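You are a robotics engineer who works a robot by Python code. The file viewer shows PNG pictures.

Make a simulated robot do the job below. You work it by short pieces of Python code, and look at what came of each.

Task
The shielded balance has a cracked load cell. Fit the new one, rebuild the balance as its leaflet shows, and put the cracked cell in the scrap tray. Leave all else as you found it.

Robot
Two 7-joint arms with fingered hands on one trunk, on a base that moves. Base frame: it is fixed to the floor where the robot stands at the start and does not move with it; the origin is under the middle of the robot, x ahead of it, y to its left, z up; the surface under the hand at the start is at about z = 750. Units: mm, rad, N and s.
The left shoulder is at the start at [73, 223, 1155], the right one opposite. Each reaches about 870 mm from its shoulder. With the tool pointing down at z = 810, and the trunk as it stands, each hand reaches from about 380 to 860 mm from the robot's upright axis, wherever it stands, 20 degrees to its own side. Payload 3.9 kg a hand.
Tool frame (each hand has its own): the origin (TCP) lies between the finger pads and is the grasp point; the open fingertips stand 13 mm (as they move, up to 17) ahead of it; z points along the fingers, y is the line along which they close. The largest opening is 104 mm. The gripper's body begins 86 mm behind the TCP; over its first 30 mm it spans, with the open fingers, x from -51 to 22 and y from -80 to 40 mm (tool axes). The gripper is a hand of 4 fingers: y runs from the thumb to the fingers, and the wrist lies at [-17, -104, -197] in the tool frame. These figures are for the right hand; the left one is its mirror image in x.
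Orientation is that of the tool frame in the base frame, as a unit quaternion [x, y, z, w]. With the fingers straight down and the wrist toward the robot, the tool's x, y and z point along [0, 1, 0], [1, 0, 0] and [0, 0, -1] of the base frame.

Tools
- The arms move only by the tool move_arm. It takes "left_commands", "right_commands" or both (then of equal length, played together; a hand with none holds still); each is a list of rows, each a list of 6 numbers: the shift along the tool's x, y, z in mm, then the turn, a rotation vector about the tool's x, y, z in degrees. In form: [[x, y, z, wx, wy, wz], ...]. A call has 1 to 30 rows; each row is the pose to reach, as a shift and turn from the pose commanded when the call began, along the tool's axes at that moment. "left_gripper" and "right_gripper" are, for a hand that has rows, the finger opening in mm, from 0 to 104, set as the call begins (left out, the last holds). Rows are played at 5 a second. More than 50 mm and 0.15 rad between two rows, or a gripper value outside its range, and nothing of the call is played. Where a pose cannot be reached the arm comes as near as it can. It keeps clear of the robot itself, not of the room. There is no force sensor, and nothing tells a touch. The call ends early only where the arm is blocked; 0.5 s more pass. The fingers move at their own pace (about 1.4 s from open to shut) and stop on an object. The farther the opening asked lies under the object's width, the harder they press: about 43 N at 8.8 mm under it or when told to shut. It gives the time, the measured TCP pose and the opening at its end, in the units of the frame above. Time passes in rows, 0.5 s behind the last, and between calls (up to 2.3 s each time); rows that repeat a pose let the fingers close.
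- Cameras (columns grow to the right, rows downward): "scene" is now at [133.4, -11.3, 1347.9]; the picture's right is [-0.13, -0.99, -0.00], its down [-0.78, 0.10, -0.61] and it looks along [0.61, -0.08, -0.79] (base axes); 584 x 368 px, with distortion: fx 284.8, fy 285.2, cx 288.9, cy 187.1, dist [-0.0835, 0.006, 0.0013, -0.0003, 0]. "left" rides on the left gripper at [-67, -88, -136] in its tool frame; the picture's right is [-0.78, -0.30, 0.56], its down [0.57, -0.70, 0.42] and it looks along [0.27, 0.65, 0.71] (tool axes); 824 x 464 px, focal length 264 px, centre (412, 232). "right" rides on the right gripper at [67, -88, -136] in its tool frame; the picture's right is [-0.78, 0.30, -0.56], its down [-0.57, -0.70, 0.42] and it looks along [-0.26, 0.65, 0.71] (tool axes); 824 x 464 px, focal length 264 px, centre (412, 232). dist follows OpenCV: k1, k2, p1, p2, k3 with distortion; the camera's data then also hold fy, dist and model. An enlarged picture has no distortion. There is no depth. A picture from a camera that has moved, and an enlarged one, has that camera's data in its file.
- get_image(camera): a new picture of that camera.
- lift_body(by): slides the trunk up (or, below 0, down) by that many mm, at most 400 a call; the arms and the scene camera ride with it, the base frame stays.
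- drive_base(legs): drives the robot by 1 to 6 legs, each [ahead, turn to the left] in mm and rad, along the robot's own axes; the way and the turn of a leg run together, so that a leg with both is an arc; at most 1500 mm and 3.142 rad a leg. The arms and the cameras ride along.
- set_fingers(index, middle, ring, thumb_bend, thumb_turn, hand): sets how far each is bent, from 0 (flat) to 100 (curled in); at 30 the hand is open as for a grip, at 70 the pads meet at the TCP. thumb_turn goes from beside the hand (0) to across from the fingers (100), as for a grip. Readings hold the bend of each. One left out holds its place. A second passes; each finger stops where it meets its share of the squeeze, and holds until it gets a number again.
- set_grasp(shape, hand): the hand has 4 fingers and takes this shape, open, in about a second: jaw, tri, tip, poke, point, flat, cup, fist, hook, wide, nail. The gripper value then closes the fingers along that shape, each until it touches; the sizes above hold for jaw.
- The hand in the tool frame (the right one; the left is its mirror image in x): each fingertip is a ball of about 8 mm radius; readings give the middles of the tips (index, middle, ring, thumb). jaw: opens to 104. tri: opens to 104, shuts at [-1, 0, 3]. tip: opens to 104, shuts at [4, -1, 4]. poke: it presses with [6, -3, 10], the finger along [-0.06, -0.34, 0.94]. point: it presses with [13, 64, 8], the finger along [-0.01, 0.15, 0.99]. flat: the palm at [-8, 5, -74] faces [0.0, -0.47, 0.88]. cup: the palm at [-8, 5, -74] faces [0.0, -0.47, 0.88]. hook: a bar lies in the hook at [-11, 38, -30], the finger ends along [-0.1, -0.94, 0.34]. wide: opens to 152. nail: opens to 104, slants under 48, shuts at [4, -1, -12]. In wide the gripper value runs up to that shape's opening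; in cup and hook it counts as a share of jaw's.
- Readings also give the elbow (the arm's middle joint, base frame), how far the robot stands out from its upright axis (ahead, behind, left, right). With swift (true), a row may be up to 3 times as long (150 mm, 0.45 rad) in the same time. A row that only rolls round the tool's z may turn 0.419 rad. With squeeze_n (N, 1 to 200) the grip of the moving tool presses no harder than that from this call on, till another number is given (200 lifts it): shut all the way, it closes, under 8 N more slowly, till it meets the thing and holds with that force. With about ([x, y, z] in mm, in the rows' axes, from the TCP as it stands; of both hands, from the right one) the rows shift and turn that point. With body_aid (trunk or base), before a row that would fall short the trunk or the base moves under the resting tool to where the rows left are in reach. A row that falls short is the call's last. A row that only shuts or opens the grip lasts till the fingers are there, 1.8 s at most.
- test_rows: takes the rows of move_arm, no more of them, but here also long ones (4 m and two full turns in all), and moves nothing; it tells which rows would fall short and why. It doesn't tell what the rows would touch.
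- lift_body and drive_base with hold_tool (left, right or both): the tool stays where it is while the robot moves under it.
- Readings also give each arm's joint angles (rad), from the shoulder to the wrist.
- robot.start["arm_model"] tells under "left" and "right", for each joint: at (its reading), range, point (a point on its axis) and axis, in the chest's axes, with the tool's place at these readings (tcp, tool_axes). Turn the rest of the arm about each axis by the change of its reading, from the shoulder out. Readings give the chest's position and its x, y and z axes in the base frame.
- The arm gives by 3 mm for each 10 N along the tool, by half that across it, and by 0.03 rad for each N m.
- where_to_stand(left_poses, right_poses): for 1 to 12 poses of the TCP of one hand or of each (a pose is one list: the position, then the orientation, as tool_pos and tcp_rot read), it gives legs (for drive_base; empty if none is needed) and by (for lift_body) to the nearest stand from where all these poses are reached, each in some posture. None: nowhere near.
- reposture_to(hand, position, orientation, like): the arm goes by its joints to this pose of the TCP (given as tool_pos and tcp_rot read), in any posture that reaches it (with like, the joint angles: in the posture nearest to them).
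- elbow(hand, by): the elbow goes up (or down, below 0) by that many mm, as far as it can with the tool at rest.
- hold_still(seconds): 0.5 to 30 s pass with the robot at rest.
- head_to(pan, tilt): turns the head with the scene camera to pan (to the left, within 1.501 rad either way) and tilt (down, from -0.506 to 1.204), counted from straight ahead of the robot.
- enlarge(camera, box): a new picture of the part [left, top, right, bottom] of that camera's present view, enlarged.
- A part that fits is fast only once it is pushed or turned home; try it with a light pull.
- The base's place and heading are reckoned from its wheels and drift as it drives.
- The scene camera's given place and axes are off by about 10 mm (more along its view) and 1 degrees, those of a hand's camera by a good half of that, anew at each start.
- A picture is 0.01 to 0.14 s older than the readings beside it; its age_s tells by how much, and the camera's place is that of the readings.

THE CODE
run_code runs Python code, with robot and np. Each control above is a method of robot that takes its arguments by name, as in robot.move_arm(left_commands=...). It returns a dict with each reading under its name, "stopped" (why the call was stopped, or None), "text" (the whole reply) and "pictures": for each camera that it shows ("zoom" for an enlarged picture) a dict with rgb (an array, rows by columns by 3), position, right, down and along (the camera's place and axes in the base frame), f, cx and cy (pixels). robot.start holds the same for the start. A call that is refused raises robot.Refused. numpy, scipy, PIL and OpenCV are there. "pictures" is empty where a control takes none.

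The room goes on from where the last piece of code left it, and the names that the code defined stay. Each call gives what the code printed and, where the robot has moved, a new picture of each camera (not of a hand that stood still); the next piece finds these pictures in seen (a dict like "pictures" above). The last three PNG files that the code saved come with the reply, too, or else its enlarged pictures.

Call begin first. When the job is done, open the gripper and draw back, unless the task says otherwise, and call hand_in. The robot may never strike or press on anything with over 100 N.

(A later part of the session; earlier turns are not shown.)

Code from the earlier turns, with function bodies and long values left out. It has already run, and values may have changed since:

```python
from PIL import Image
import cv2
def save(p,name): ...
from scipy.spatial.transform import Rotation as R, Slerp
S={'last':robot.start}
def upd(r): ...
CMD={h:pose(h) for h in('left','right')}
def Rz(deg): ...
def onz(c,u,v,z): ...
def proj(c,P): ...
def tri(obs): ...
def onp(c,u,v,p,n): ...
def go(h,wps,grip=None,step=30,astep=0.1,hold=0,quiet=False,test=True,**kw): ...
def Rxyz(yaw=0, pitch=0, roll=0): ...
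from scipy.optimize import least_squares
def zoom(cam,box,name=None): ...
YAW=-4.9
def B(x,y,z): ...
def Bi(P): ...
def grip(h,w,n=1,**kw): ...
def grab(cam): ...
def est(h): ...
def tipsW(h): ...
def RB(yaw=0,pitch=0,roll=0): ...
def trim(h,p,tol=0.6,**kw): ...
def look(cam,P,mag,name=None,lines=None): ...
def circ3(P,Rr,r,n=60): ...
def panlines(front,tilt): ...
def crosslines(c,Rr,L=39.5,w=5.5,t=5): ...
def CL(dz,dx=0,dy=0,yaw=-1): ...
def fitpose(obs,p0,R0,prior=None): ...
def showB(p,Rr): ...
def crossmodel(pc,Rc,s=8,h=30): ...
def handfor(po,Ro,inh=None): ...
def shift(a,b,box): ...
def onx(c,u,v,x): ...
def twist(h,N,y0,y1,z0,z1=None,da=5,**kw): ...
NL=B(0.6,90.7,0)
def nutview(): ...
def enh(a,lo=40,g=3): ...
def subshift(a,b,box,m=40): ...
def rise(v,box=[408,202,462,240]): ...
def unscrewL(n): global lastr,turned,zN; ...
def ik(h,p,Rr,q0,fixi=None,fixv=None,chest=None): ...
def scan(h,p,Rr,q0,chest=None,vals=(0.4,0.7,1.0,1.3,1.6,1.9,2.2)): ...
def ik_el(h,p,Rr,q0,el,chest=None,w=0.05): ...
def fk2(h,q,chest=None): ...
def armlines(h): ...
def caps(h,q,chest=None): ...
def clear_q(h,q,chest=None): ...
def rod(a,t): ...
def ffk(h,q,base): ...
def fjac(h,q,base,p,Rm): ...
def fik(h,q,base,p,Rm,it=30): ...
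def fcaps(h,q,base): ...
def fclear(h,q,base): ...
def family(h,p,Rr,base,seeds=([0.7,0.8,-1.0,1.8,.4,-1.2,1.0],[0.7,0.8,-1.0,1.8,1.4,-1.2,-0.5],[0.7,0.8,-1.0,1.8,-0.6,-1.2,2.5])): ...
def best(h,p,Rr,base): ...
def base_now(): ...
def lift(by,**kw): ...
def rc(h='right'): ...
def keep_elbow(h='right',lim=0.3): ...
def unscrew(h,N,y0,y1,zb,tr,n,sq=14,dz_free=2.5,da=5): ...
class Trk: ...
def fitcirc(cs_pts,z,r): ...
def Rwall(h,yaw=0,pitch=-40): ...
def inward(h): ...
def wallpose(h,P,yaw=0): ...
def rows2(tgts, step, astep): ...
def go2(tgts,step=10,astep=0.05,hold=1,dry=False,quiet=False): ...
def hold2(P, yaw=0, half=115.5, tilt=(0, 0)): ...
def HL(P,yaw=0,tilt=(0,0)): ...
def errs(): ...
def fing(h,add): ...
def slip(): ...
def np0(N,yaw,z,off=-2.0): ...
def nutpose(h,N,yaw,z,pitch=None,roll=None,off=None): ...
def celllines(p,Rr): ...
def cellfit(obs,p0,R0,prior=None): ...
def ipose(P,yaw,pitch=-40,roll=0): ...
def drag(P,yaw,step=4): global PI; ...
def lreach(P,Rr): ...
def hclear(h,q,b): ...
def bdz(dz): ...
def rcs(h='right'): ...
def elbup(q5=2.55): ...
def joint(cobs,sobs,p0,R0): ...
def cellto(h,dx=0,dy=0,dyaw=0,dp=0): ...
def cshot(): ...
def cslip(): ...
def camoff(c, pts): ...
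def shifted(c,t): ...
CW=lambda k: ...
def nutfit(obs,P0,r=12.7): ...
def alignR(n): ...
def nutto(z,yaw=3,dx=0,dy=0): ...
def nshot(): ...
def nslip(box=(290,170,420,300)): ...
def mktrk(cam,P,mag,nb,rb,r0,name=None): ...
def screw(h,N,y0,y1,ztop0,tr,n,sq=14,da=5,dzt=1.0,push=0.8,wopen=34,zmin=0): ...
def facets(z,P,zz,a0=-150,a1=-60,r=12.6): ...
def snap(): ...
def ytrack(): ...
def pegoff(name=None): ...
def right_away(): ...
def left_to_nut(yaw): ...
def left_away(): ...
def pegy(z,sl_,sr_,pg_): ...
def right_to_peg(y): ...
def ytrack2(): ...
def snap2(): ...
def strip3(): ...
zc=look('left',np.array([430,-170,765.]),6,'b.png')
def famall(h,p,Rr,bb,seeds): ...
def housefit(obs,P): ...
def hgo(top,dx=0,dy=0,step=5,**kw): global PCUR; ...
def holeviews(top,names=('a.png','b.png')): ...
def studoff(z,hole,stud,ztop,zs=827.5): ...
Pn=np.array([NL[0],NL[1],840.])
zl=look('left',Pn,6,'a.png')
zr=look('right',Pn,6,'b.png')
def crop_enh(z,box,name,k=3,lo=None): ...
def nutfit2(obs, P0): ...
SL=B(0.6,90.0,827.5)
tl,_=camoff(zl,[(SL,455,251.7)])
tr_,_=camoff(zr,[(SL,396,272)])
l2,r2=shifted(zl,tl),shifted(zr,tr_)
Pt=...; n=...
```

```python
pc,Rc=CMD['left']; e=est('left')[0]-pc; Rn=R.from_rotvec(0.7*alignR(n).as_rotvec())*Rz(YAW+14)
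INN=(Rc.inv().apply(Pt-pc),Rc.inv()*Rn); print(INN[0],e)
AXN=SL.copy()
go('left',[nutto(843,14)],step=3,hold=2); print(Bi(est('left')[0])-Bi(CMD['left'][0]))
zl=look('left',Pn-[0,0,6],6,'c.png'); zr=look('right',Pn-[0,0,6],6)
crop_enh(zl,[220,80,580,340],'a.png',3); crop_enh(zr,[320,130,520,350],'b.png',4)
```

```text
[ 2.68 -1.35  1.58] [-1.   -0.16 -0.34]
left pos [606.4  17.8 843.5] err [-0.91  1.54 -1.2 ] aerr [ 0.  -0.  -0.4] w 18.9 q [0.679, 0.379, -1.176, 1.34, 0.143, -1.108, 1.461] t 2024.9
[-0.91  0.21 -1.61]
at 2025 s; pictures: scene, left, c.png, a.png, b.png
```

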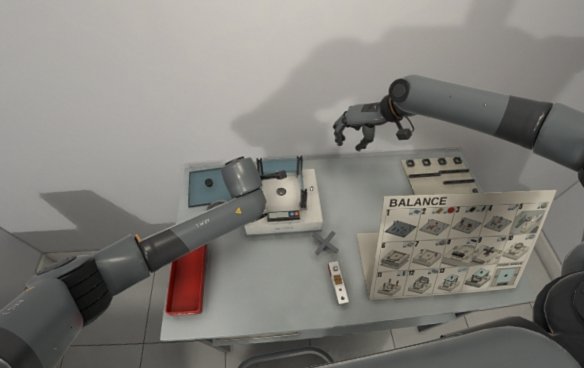

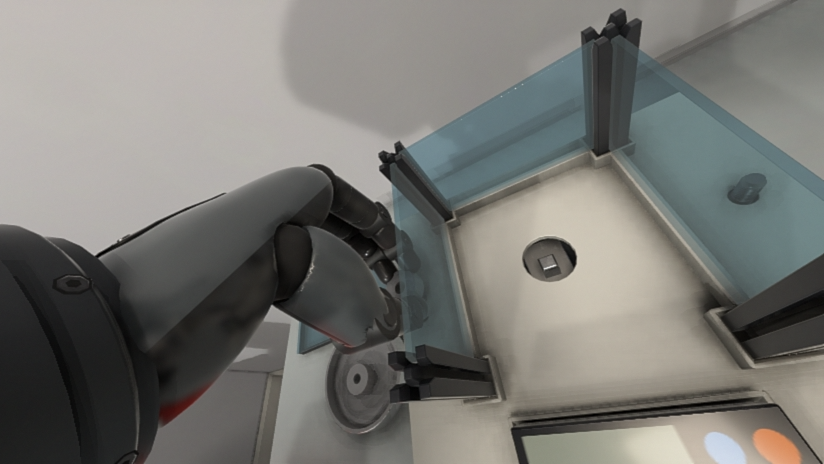

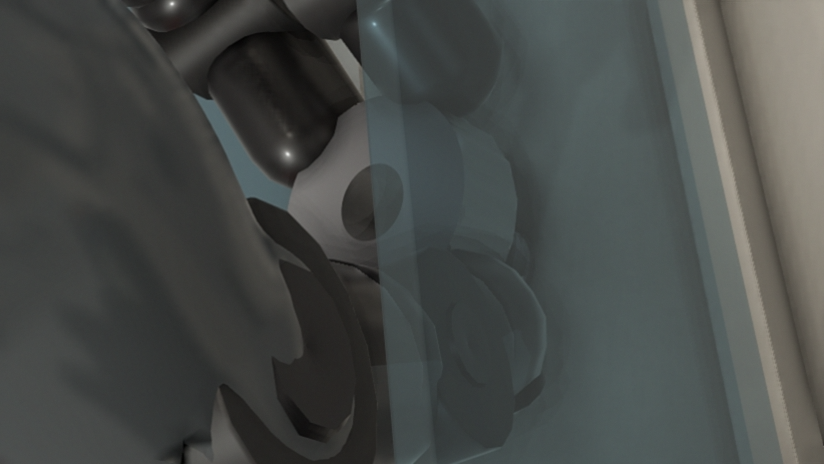

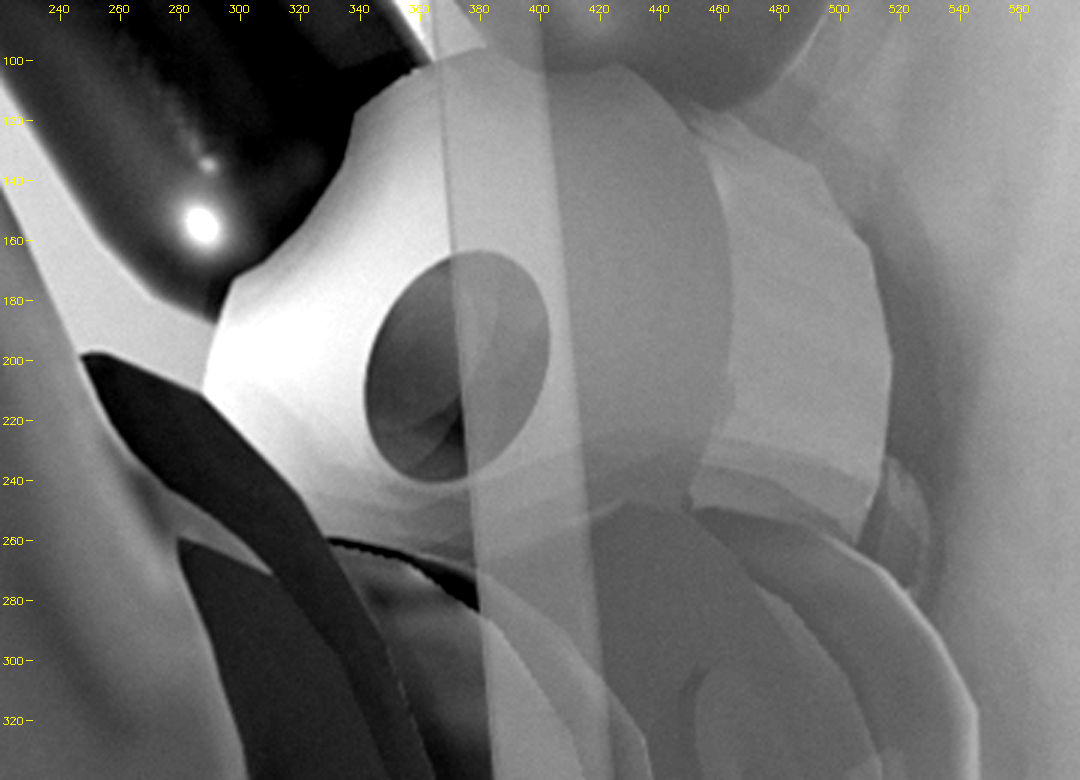

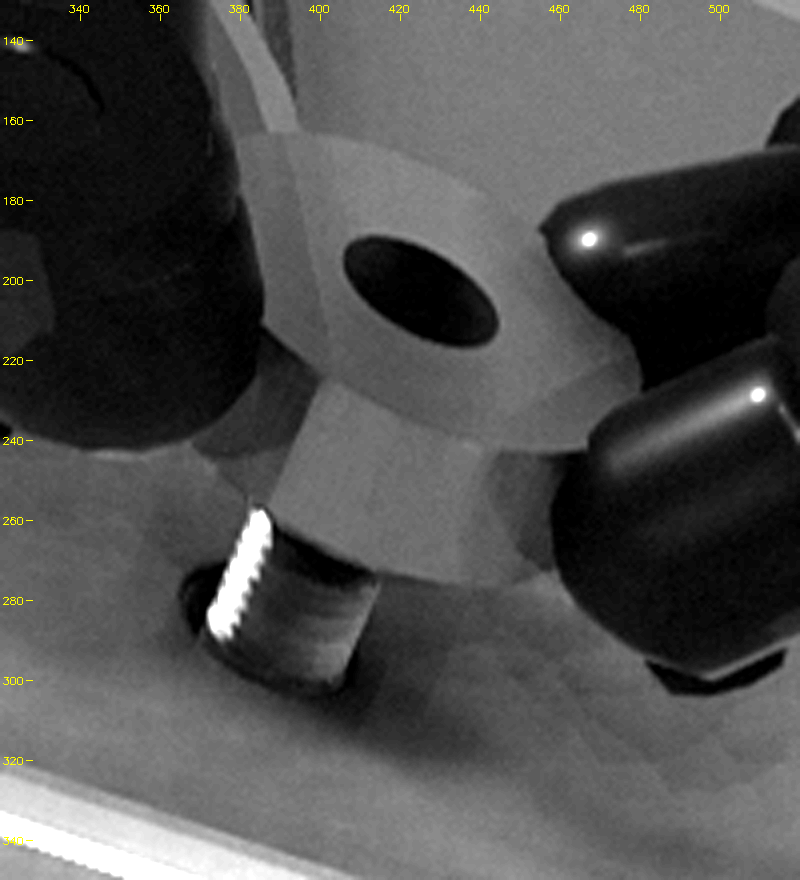

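```python
tl,_=camoff(zl,[(SL,454.3,221.7)]); tr_,_=camoff(zr,[(SL,404,255.8)]); print(tl,tr_)
l2,r2=shifted(zl,tl),shifted(zr,tr_)
t=tri([(l2,372.3,202.3),(r2,425.3,202.8)]); print((Bi(t[0])-Bi(SL)).round(1),t[1])
for zt in (841,842,843): print(zt,(Bi(onz(l2,372.3,202.3,zt))-Bi(SL)).round(1),(Bi(onz(r2,425.3,202.8,zt))-Bi(SL)).round(1))
```

```text
[ 2.44 -1.69  0.37] [ 0.11 -0.45 -0.5 ]
[-0.2  3.  13.7] [0.71 0.71]
841 [-0.8  2.7 13.5] [ 0.6  3.9 13.5]
842 [-1.3  2.1 14.5] [ 0.3  2.6 14.5]
843 [-1.8  1.5 15.5] [ 0.   1.3 15.5]
at 2025 s; pictures: none, as the robot has not moved
```

```python
NDX,NDY=0.4,-2.6
go('left',[nutto(843,14,NDX,NDY)],step=1,hold=2,quiet=True); print((Bi(est('left')[0])-Bi(CMD['left'][0])).round(1))
nref=nshot(); save(nref,'c.png')
def rnut(name):
    z=look('right',Pn-[0,0,8],6); crop_enh(z,[320,130,520,350],name,3); return z
for z_ in (841.5,840,838.5,837,835.5):
    go('left',[nutto(z_,14,NDX,NDY)],step=0.75,hold=1,quiet=True); e=(Bi(est('left')[0])-Bi(CMD['left'][0])).round(1); s=nslip((190,200,330,340)); print(z_,e,s,S['left_width'])
    if abs(s[0])+abs(s[1])>8: break
zr=rnut('b.png'); save(nshot(),'a.png')
```

```text
[-0.4  0.3 -1.4]
841.5 [-1.8 -0.1 -1.2] (2, -7, 0.98) 18.0
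at 2027 s; pictures: scene, c.png, b.png, a.png
```

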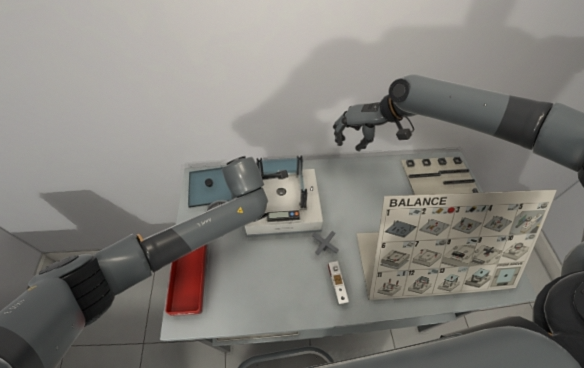

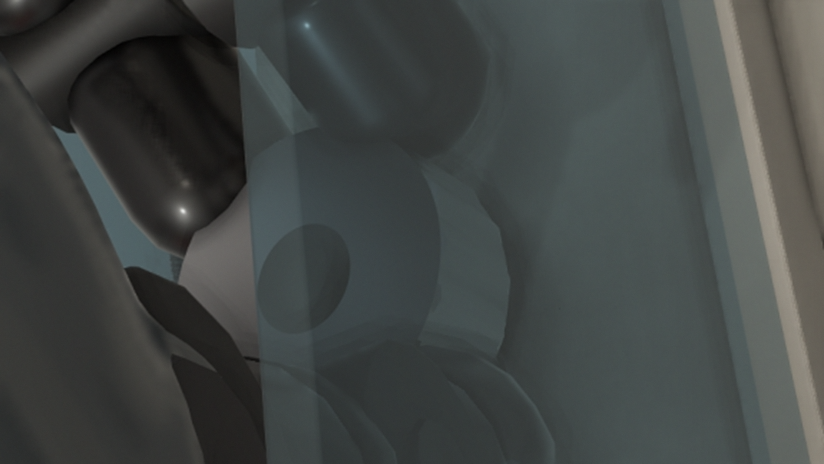

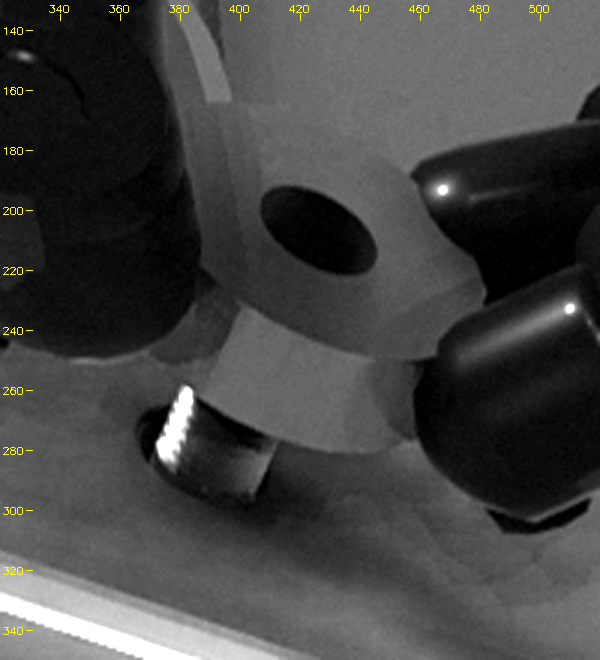

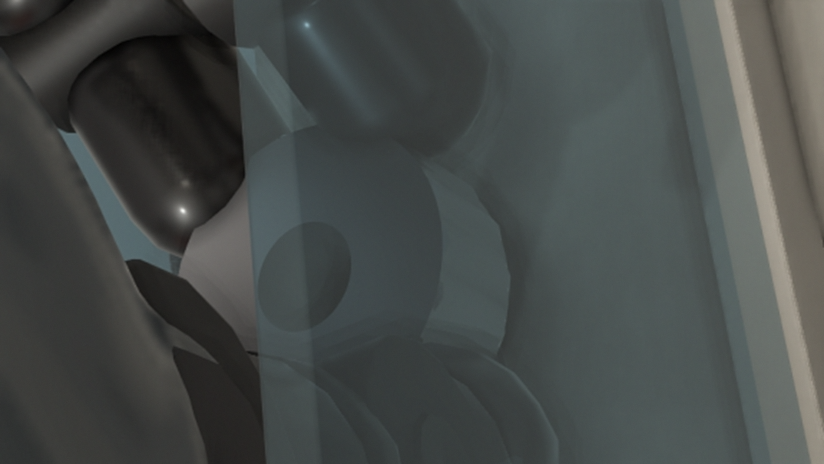

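```python
nref=nshot(); NBX=(322,200,520,325)
for z_ in (840,838.5,837,835.5,834):
    go('left',[nutto(z_,14,NDX+0.5,NDY)],step=0.75,hold=1,quiet=True); e=(Bi(est('left')[0])-Bi(CMD['left'][0])).round(1); s=nslip(NBX); print(z_,e,s,S['left_width'])
    if abs(s[0])+abs(s[1])>10: break
zr=rnut('b.png'); save(nshot(),'a.png')
```

```text
840 [-2.   0.1 -0.8] (-1, 1, 0.97) 18.0
838.5 [-2.   1.2 -2.2] (1, 0, 0.92) 18.0
837 [-1.3  1.4 -1.3] (0, 2, 0.96) 17.7
835.5 [-1.7  1.8 -1.7] (3, 7, 0.93) 16.9
834 [-1.8  1.7 -0.5] (-2, 9, 0.93) 16.9
at 2031 s; pictures: scene, left, b.png, a.png
```

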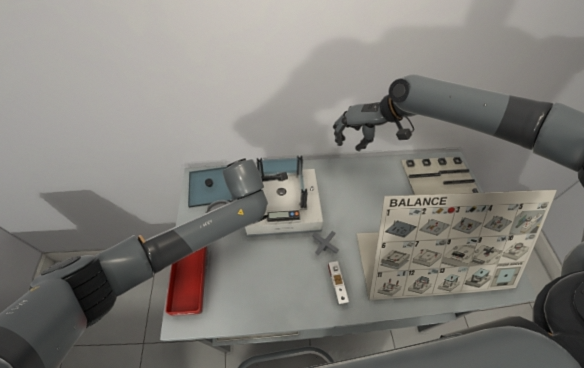

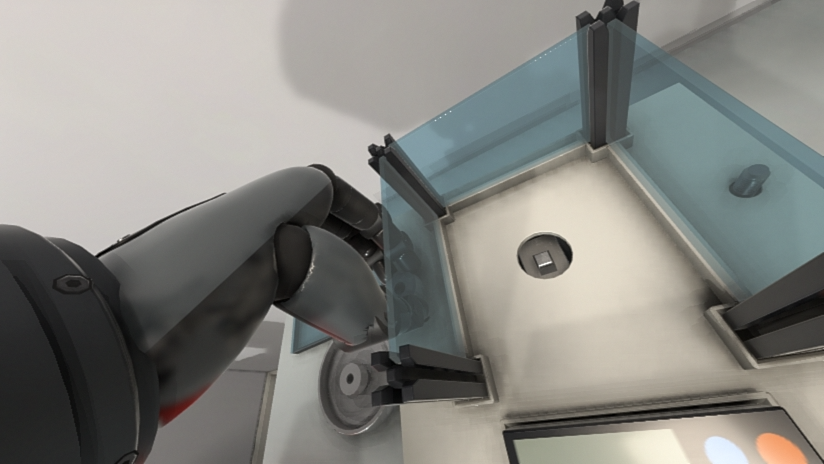

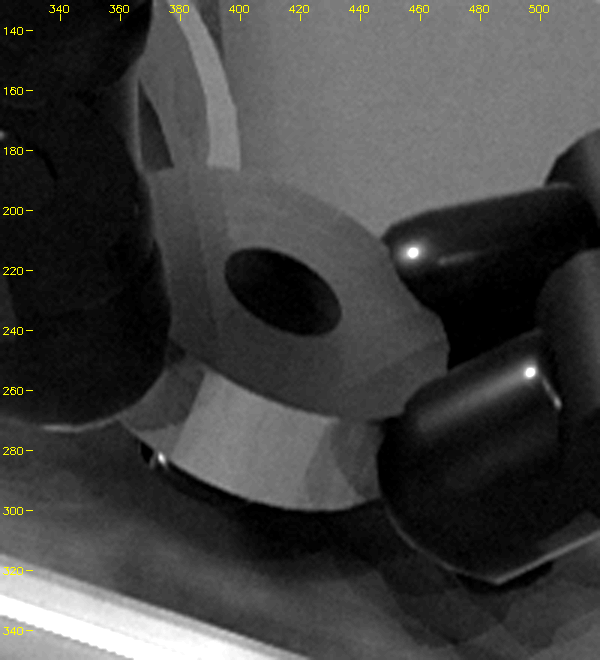

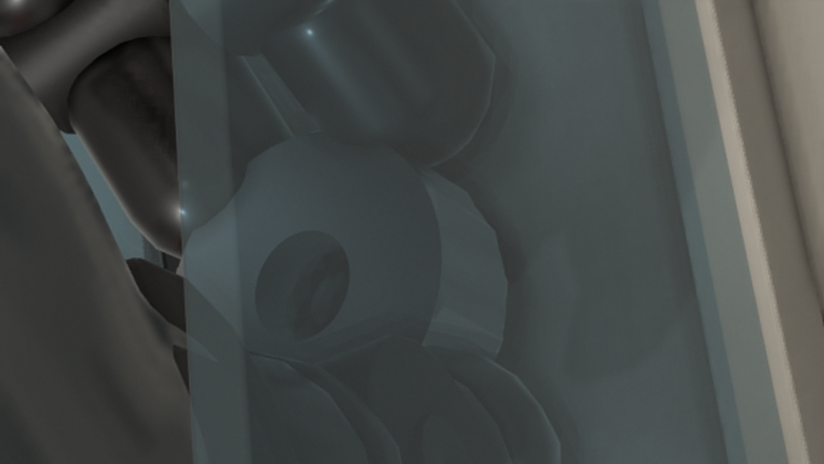

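```python
go('left',[nutto(833.3,14,NDX+0.8,NDY+0.8)],step=1,hold=1,quiet=True)
go('left',[nutto(833.3,14-25*i/6,NDX+0.8,NDY+0.8) for i in range(1,7)],astep=0.14,hold=1)
grip('left',33)
twist('left',NL,-11,17,834,hold=1,da=7)
trL=mktrk('right',Pn-[0,0,8],6,[385,178,450,205],[120,310,400,400],0,'a.png'); print(trL())
zr=rnut('b.png'); save(nshot(),'c.png')
```

```text
left pos [605.1  14.6 834.1] err [-2.09  0.76 -0.9 ] aerr [ 0.2 -0.3 -0.4] w 17.0 q [0.73, 0.499, -1.257, 1.374, 0.33, -0.792, 1.089] t 2033.2
(0.04, 1.0)
at 2036 s; pictures: scene, left, a.png, b.png, c.png
```

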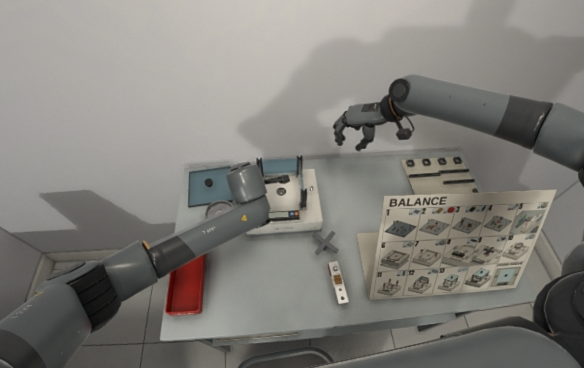

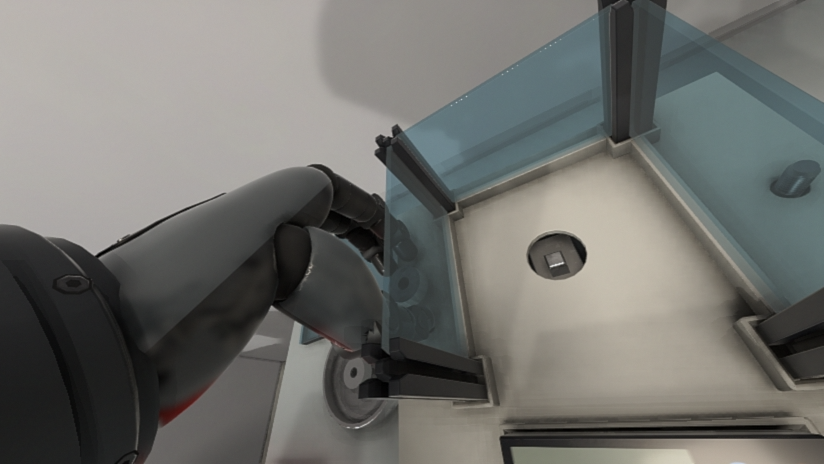

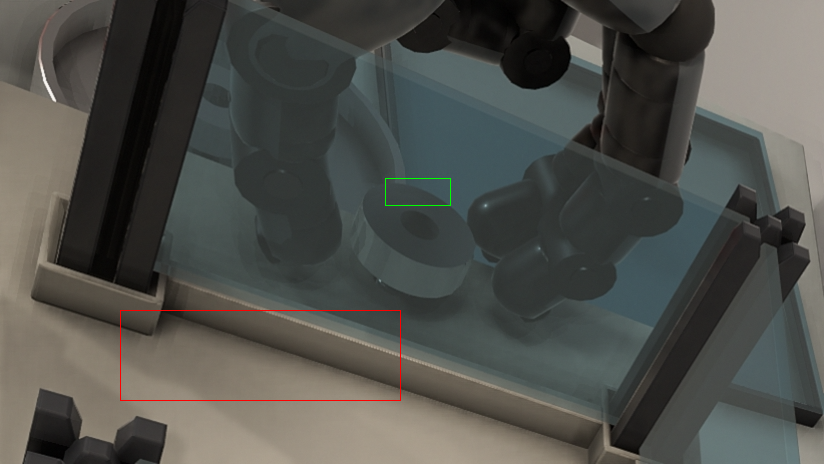

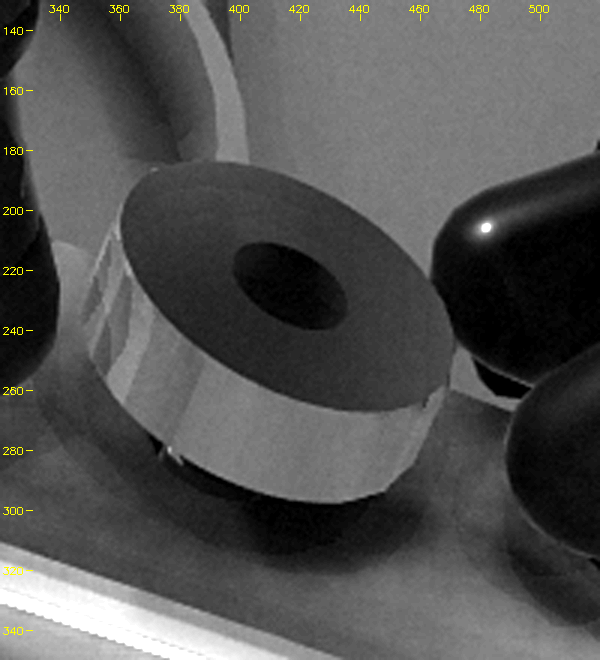

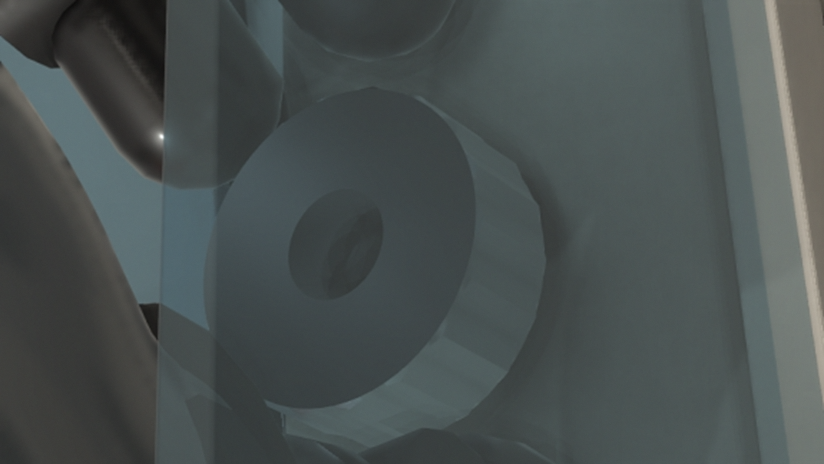

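```python
trL.nb=[392,205,442,245]; trL.rb=[20,250,200,345]; print(trL())
U={'turned':25,'last':0.0}
screw('left',NL,17,-11,833,trL,8,sq=14,dzt=0.8,push=0.7,wopen=33,zmin=830.6)
save(trL.v,'b.png')
```

```text
(-0.04, 1.0)
53 (-0.04, 0.99) 19.4 19.6 | 81 (-0.12, 0.99) 17.2 15.2 | 109 (-0.2, 0.99) 16.9 16.5 | 137 (-0.28, 0.99) 15.4 14.4 | 165 (-0.44, 0.99) 15.6 15.7 | 193 (-0.52, 0.99) 15.7 15.7 | 221 (-0.6, 0.99) 18.1 16.9 | 249 (-0.6, 0.99) 22.4 20.1 |
at 2084 s; pictures: scene, b.png
```

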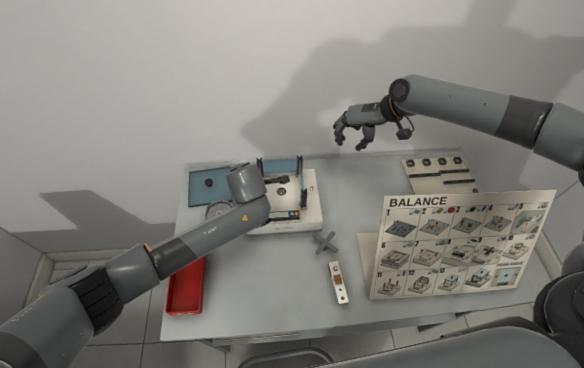

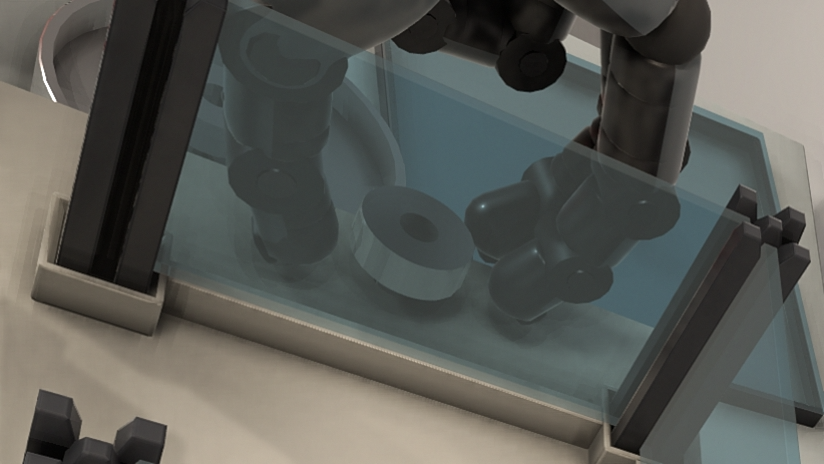

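```python
screw('left',NL,17,-11,833,trL,20,sq=14,dzt=0.8,push=0.5,wopen=33,zmin=830.6)
save(trL.v,'b.png')
```

```text
277 (-0.68, 0.99) 17.8 18.5 | 305 (-0.76, 0.99) 19.2 15.6 | 333 (-0.84, 0.98) 20.9 16.5 | 361 (-1.0, 0.99) 19.5 17.0 | 389 (-1.0, 0.99) 17.8 18.0 | 417 (-1.16, 0.99) 18.7 15.7 | 445 (-1.32, 0.99) 18.6 14.9 | 473 (-1.4, 0.99) 16.6 16.0 | 501 (-1.48, 0.99) 17.1 16.0 | 529 (-1.48, 0.99) 17.1 17.2 | 557 (-1.64, 0.98) 19.3 14.6 | 585 (-1.72, 0.98) 19.5 17.7 | 613 (-1.8, 0.99) 16.2 14.5 | 641 (-1.88, 0.98) 19.0 17.7 | 669 (-1.88, 0.98) 22.3 19.9 | 697 (-1.4, 0.97) 19.9 17.9 | 725 (-1.4, 0.97) 15.0 14.4 | 753 (-1.4, 0.95) 18.6 17.9 | 781 (-1.64, 0.97) 19.3 16.6 | 809 (-1.8, 0.97) 22.1 17.4 |
at 2203 s; pictures: scene, b.png
```

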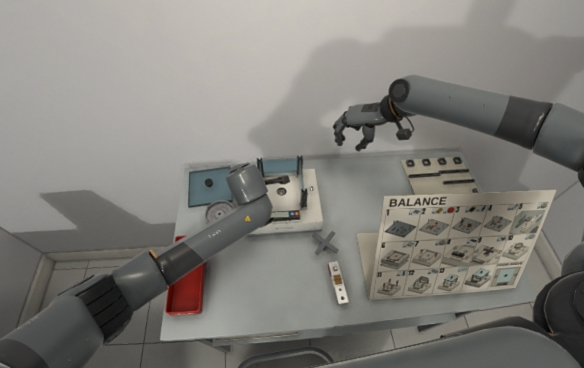

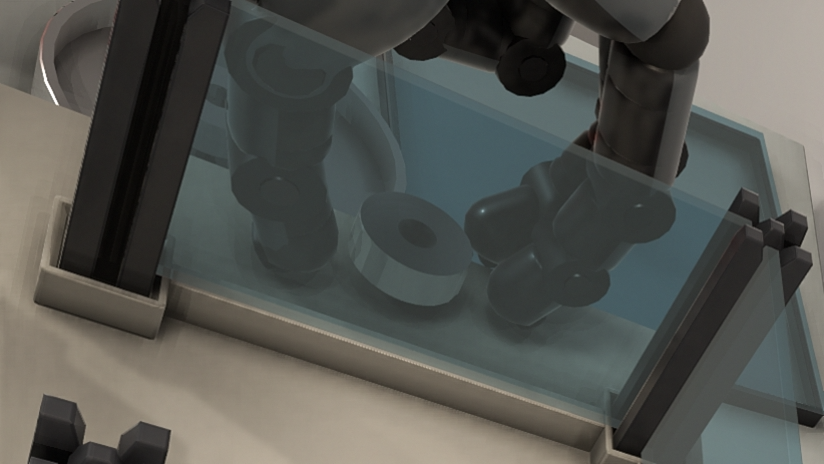

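```python
trL=mktrk('right',Pn-[0,0,8],6,[392,212,442,252],[20,255,200,350],-2.4,'a.png'); U['last']=-2.4
screw('left',NL,17,-11,833,trL,20,sq=14,dzt=1.0,push=0.3,wopen=33,zmin=831.0)
save(trL.v,'b.png')
```

```text
837 (-2.36, 0.97) 20.1 17.0 | 865 (-2.52, 0.99) 18.3 16.3 | 893 (-2.52, 0.98) 18.7 18.2 | 921 (-2.68, 0.99) 18.2 17.7 | 949 (-2.76, 0.98) 16.5 15.6 | 977 (-2.84, 0.99) 18.2 17.7 | 1005 (-2.92, 0.98) 18.5 17.6 | 1033 (-2.92, 0.97) 21.5 19.5 | 1061 (-2.92, 0.95) 18.0 17.7 | 1089 (-3.08, 0.98) 13.6 13.2 | 1117 (-3.16, 0.97) 18.3 16.9 | 1145 (-3.16, 0.96) 17.4 16.8 | 1173 (-3.4, 0.94) 18.3 17.4 | 1201 (-3.48, 0.97) 15.9 16.4 | 1229 (-3.64, 0.98) 18.0 18.1 | 1257 (-3.64, 0.93) 15.6 15.5 | 1285 (-3.72, 0.94) 15.1 13.9 | 1313 (-3.72, 0.92) 20.2 18.9 | 1341 (-3.64, 0.92) 16.4 15.1 | 1369 (-4.12, 0.93) 16.3 16.5 |
at 2324 s; pictures: scene, a.png, b.png
```

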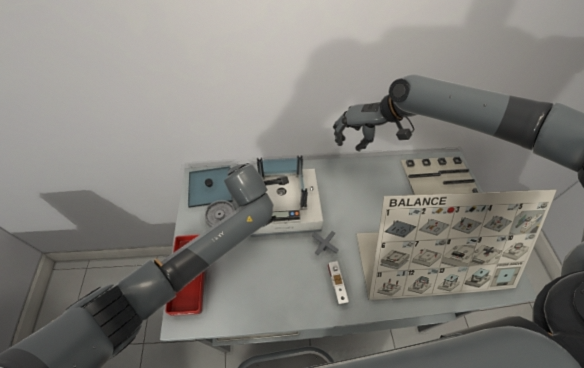

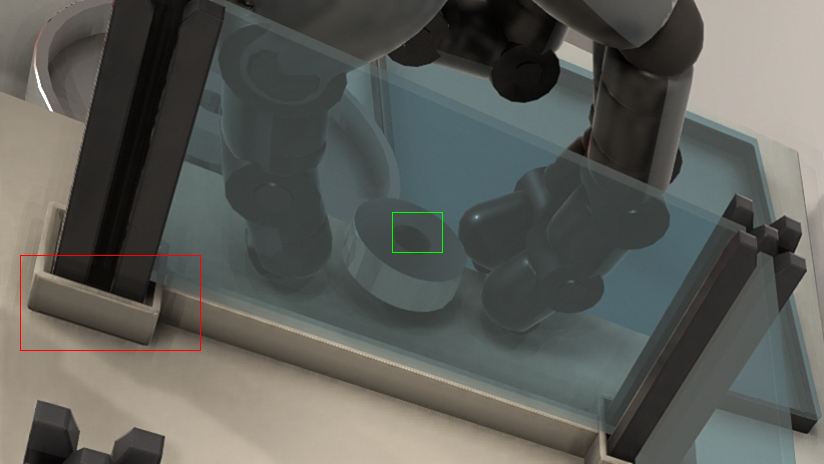

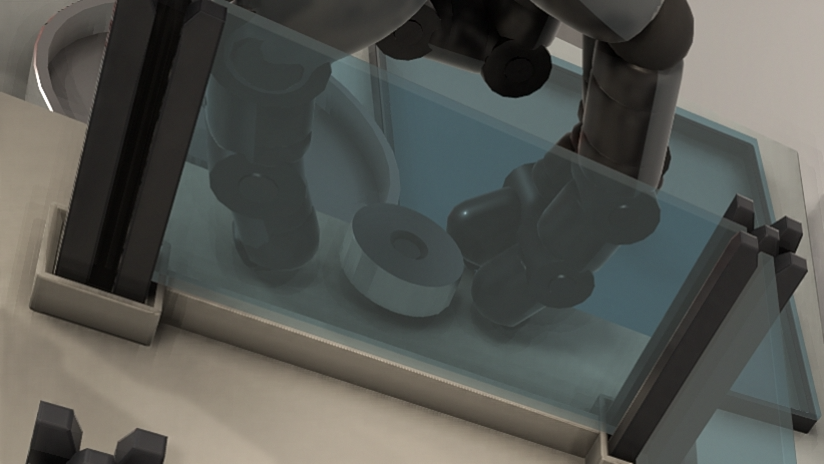

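```python
print(S['left_joint angles'],S['left_elbow'])
zl=look('left',B(0,0,812),6,'a.png'); zs=look('scene',B(0,0,812),6,'b.png'); zr=look('right',B(0,0,812),6,'c.png')
```

```text
[0.508, 0.222, -0.958, 1.255, -0.115, -1.119, 1.346] [231.4, 249.5, 1076.4]
at 2324 s; pictures: a.png, b.png, c.png
```

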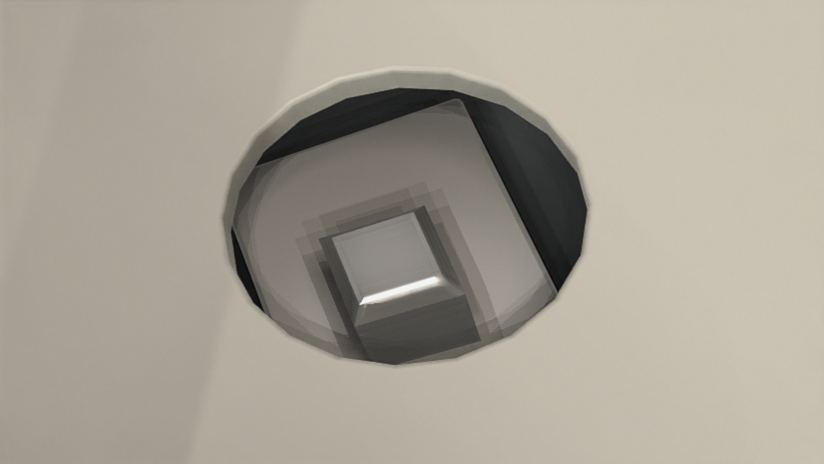

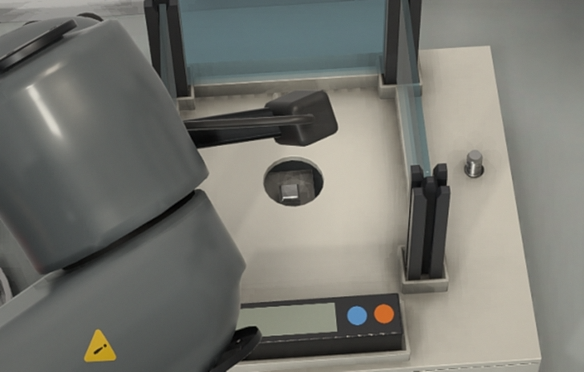

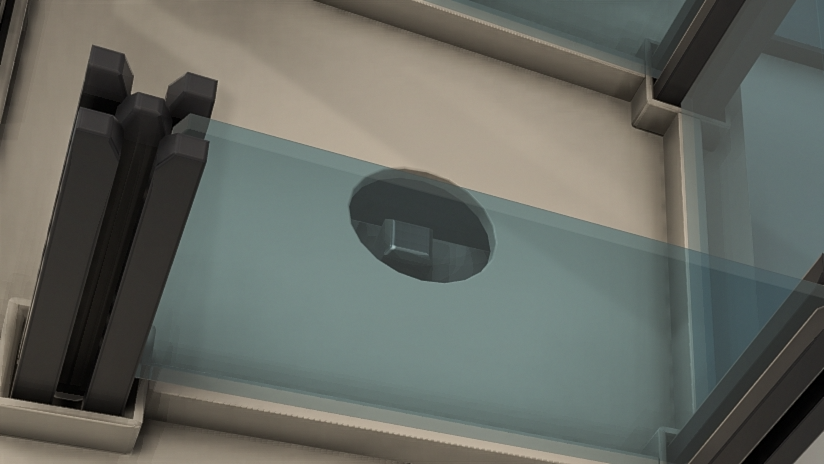

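```python
def circfit(c,pts,z):
    P=np.array([onz(c,u,v,z) for u,v in pts]); s=least_squares(lambda x:np.linalg.norm(P[:,:2]-x[:2],axis=1)-x[2],np.r_[P[:,:2].mean(0),14]); return np.r_[s.x[:2],z],s.x[2]
hc,rr=circfit(zl,[(222,220),(590,205),(400,66),(397,367),(270,115),(540,108),(265,312),(545,310)],816); print(Bi(hc),rr)
hr,rr2=circfit(zr,[(348,205),(496,243),(405,167),(442,283),(365,178),(480,272)],816); print(Bi(hr),rr2)
hs=onz(zs,294,181.5,816)
for zp in (807,808,809):
    print(zp,'L',(Bi(onz(zl,387,257,zp))-Bi(hc)).round(1),'R',(Bi(onz(zr,413,237,zp))-Bi(hr)).round(1),'S',(Bi(onz(zs,289.5,190,zp))-Bi(hs)).round(1))
```

```text
[  0.85   0.58 816.  ] 15.201137147186802
[  1.04  -0.75 816.  ] 15.13142264150791
807 L [-0.2  2.2 -9. ] R [ 0.1  3.3 -9. ] S [ 1.1  2.3 -9. ]
808 L [-0.7  2.2 -8. ] R [-0.1  2.5 -8. ] S [ 0.5  2.4 -8. ]
809 L [-1.2  2.2 -7. ] R [-0.4  1.6 -7. ] S [-0.2  2.4 -7. ]
at 2324 s; pictures: none, as the robot has not moved
```

```python
a,b_,c_=[onz(zc,u,v,750) for u,v in ((502,331),(626,383),(789,314))]; print(a,b_,c_,np.linalg.norm(a-b_),np.linalg.norm(b_-c_))
zc2=look('right',np.array([430,-170,765.]),4,'a.png'); zs2=look('scene',np.array([430,-170,765.]),6,'b.png')
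```

```text
[ 444.45 -169.2   750.  ] [ 433.17 -156.86  750.  ] [ 420.21 -167.65  750.  ] 16.719019794328506 16.865264963198683
at 2324 s; pictures: a.png, b.png
```

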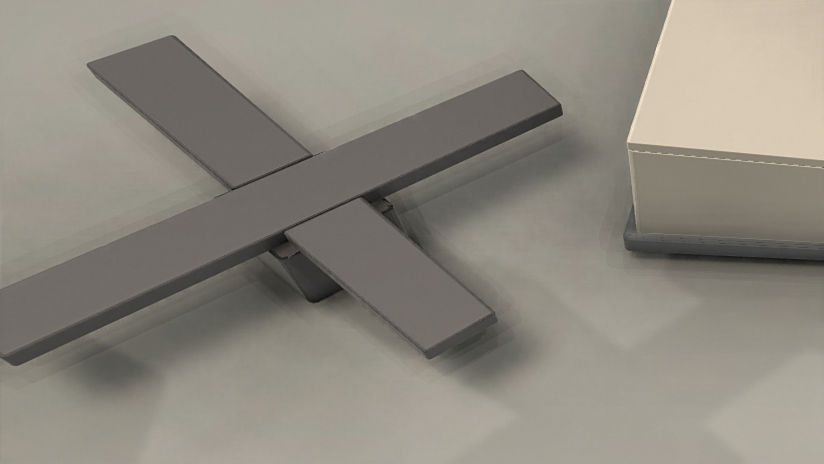

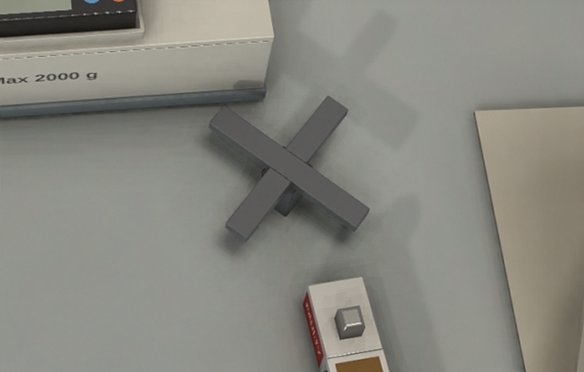

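```python
bb=base_now()
for z in (850,803):
    fr=family('right',B(-10,-165,z),RB(90,0,0),bb); print(z,[(int(fclear('right',q,bb)),round(float(q[4]),1)) for q in sorted(fr,key=lambda q:q[4])][::2])
grip('right',60,squeeze_n=30); print(S['right_fingertips'])
upd(robot.elbow(hand='right',by=70)); print(S['right_joint angles'],rc())
go('right',[(B(-10,-178,900),RB(80,0))],step=20); print(rc())
elbup(2.3)
go('right',[(B(-10,-172,850),RB(90,0))],step=15); print(rc())
elbup(2.4); print(rc(),S['right_joint angles'])
```

```text
850 [(5, 0.7), (7, 0.9), (12, 1.1), (21, 1.3), (33, 1.4), (46, 1.6), (61, 1.8), (65, 1.9), (65, 2.0), (65, 2.2), (65, 2.4), (65, 2.5), (65, 2.7)]
803 [(-14, 0.8), (-13, 1.0), (-7, 1.1), (0, 1.3), (11, 1.5), (24, 1.7), (38, 1.9), (52, 2.0), (58, 2.1), (70, 2.3), (81, 2.5), (86, 2.7)]
[[9.9, 37.4, 3.7], [-11.0, 38.9, 3.7], [-30.9, -7.1, -54.4], [0.8, -38.1, 2.6]]
[1.403, 1.22, -1.805, 1.511, 2.492, -0.468, -1.025] 98
right pos [ 570.  -248.1  899.9] err [-2.1 -0.6 -0.1] aerr [-0.1  0.1  0.2] w 57.5 q [1.225, 1.124, -1.686, 1.438, 2.405, -0.66, -1.3] t 2327.9
50
right pos [ 571.9 -241.9  851. ] err [-0.71 -0.38  1.  ] aerr [ 0.1  0.2 -0.3] w 57.5 q [1.091, 0.955, -1.569, 1.196, 2.391, -0.815, -1.524] t 2329.2
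62
62 [1.154, 0.948, -1.672, 1.182, 2.499, -0.794, -1.576]
at 2330 s; pictures: scene, right
```

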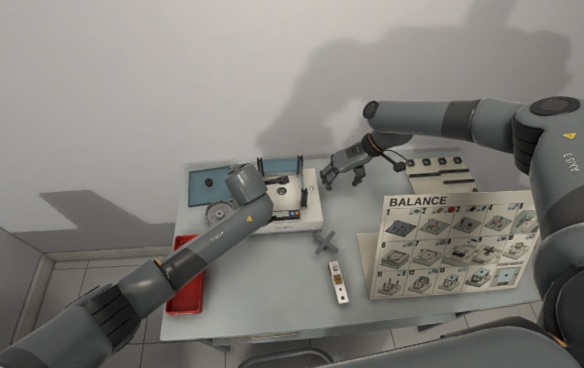

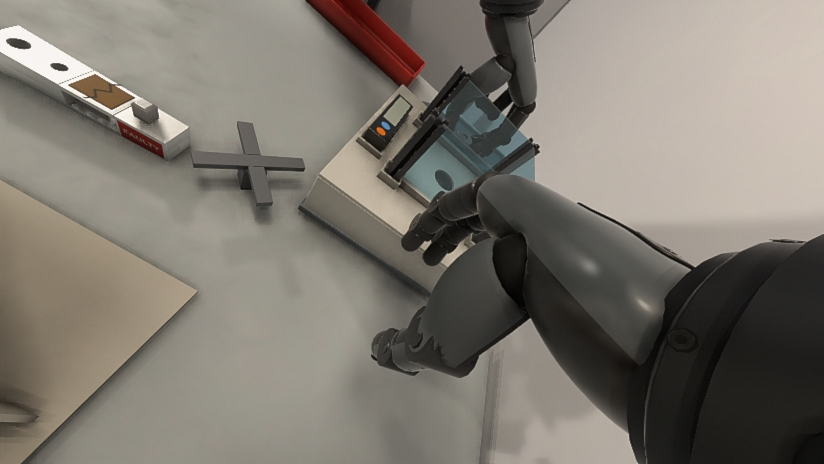

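```python
go('right',[(B(-10,-172,828),RB(90,0))],step=11,quiet=True); elbup(2.4); print(rc())
go('right',[(B(-10,-172,808),RB(90,0))],step=10,hold=1); print(rc())
c=grab('left'); u,v=proj(c,B(0,0,812)); HB=[int(u-69),int(v-39),int(u-69)+138,int(v-39)+78]; href=zoom('left',HB,'a.png')
def hshift():
    z=zoom('left',HB); up,vp=proj(href,B(0.5,2.8,808)); uh,vh=proj(href,B(0.8,-14.5,816))
    g=subshift(href,z,[int(up-45),int(vp-50),int(up+45),int(vp+50)],m=30); b=subshift(href,z,[int(uh-25),int(vh-45),int(uh+35),int(vh+45)],m=30)
    d=proj(href,B(0,1,816))-proj(href,B(0,0,816)); return round(float((b[:2]-g[:2])@d/(d@d)),2),round(float(g[2]),2),round(float(b[2]),2)
for y in (-166,-163,-161,-159.5,-158,-156.5,-155,-153.5,-152):
    go('right',[(B(-10,y,808),RB(90,0))],step=1.5,hold=1,quiet=True); e=(Bi(est('right')[0])-Bi(CMD['right'][0])).round(1); hs_=hshift(); print(y,e,hs_,np.array(S['right_fingertips'])[:2,1])
    if hs_[0]>1.3 or e[1]<-3.5: break
zoom('left',HB,'b.png'); zs=look('scene',B(-10,-110,810),5,'c.png')
```

```text
71
right pos [ 573.6 -242.3  806.8] err [ 0.99 -0.78 -1.2 ] aerr [ 0.1  0.1 -0.3] w 57.5 q [1.052, 0.822, -1.597, 0.988, 2.471, -0.833, -1.648] t 2332.5
80
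-166 [ 0.7 -0.3 -0. ] (-0.12, 1.0, 1.0) [37.4 38.9]
-163 [ 0.2 -2.6  0.1] (0.03, 1.0, 1.0) [37.4 35.5]
-161 [ 0.2 -2.1  1.7] (0.93, 0.99, 1.0) [37.4 37.4]
-159.5 [-0.4 -3.2  1.2] (1.01, 1.0, 1.0) [37.4 35.2]
-158 [-0.  -6.   0.8] (0.99, 1.0, 1.0) [37.4 36.6]
at 2337 s; pictures: scene, right, a.png, b.png, c.png
```

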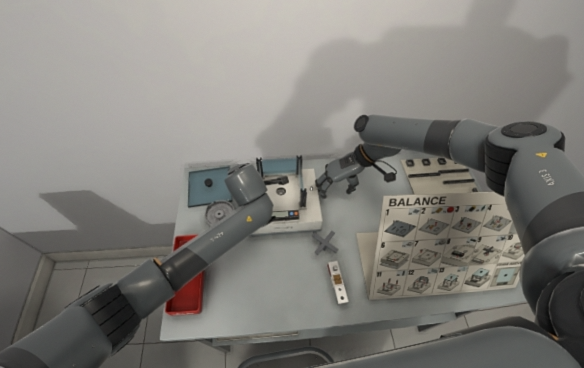

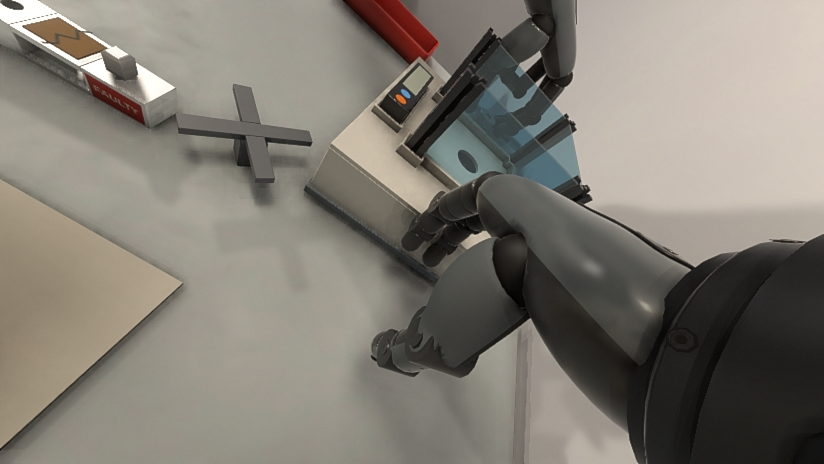

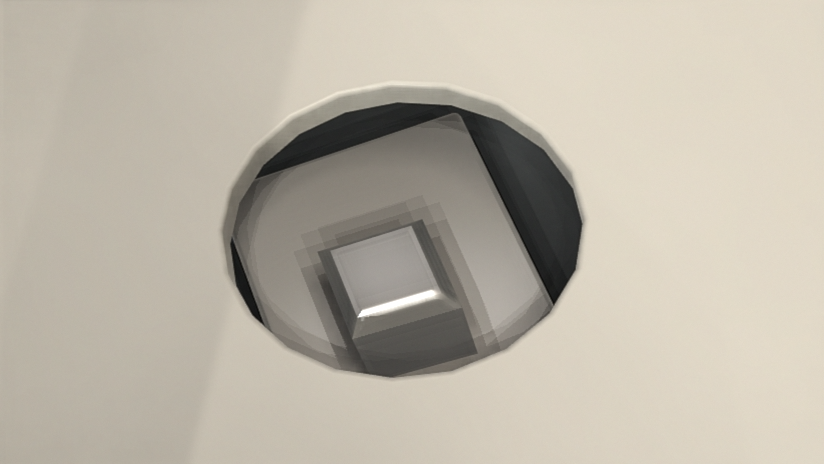

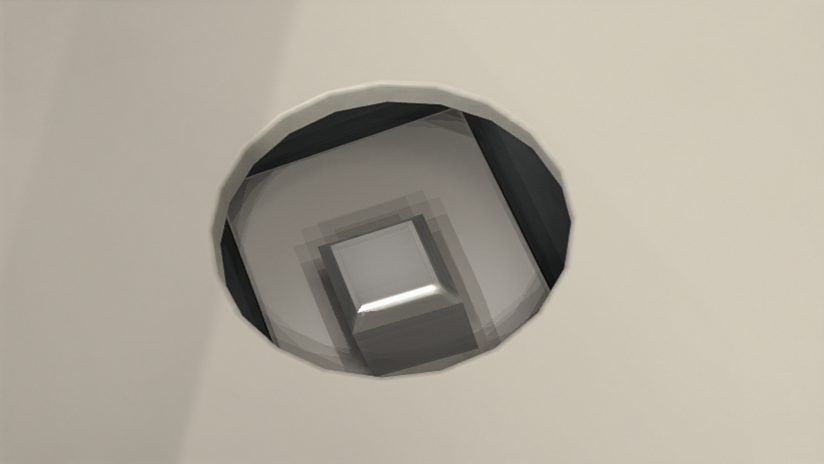

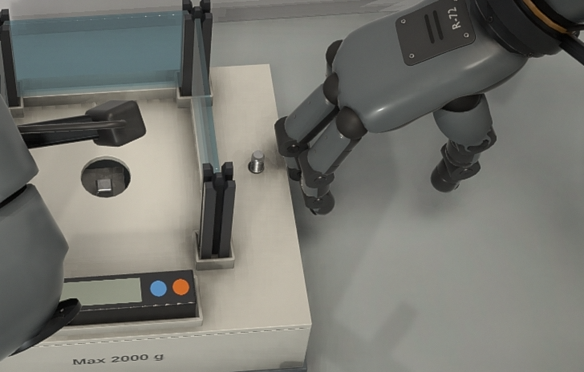

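```python
go('right',[(B(-10,-173,808),RB(90,0))],step=3,hold=0,quiet=True); print(hshift())
go('right',[(B(-10,-174,850),RB(90,0))],step=12,quiet=True); print(rc())
go('right',[(B(5,-180,905),RB(78,0))],step=20,quiet=True); print(rc())
go('right',[(np.array([620,-260,965.]),Rxyz(55,5))],step=25,hold=1); print(rc())
upd(robot.elbow(hand='left',by=50)); print(S['left_joint angles'],S['left_elbow'])
trL=mktrk('right',Pn-[0,0,10],6,[375,185,470,225],[20,255,200,350],-3.9,'a.png'); U['last']=-3.9
screw('left',NL,17,-11,833,trL,10,sq=16,dzt=1.0,push=0.2,wopen=33,zmin=831.0)
save(trL.v,'b.png'); print(hshift())
```

```text
(0.88, 0.99, 1.0)
65
66
right pos [ 620.3 -260.1  964.3] err [ 0.3 -0.1 -0.7] aerr [0.1 0.1 0.3] w 59.4 q [1.309, 1.215, -1.693, 1.494, 2.395, -0.496, -0.983] t 2343.0
101
[0.757, 0.41, -1.34, 1.321, 0.15, -1.112, 1.653] [289.5, 285.1, 1127.2]
1397 (-3.06, 0.97) 16.8 16.8 | 1425 (-3.38, 0.68) 16.9 16.9 | 1453 (-3.22, 0.63) 15.0 14.8 | 1481 (-3.54, 0.71) 13.5 13.5 | 1509 (-3.86, 0.78) 16.2 17.2 | 1537 (-3.54, 0.93) 17.5 17.0 | 1565 (-4.58, 0.97) 18.1 17.6 | 1593 (-4.18, 0.96) 17.7 17.5 | 1621 (-4.5, 0.98) 17.9 16.9 | 1649 (-4.82, 0.83) 17.0 16.2 | (1.07, 0.99, 1.0)
at 2407 s; pictures: scene, right, a.png, b.png
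```

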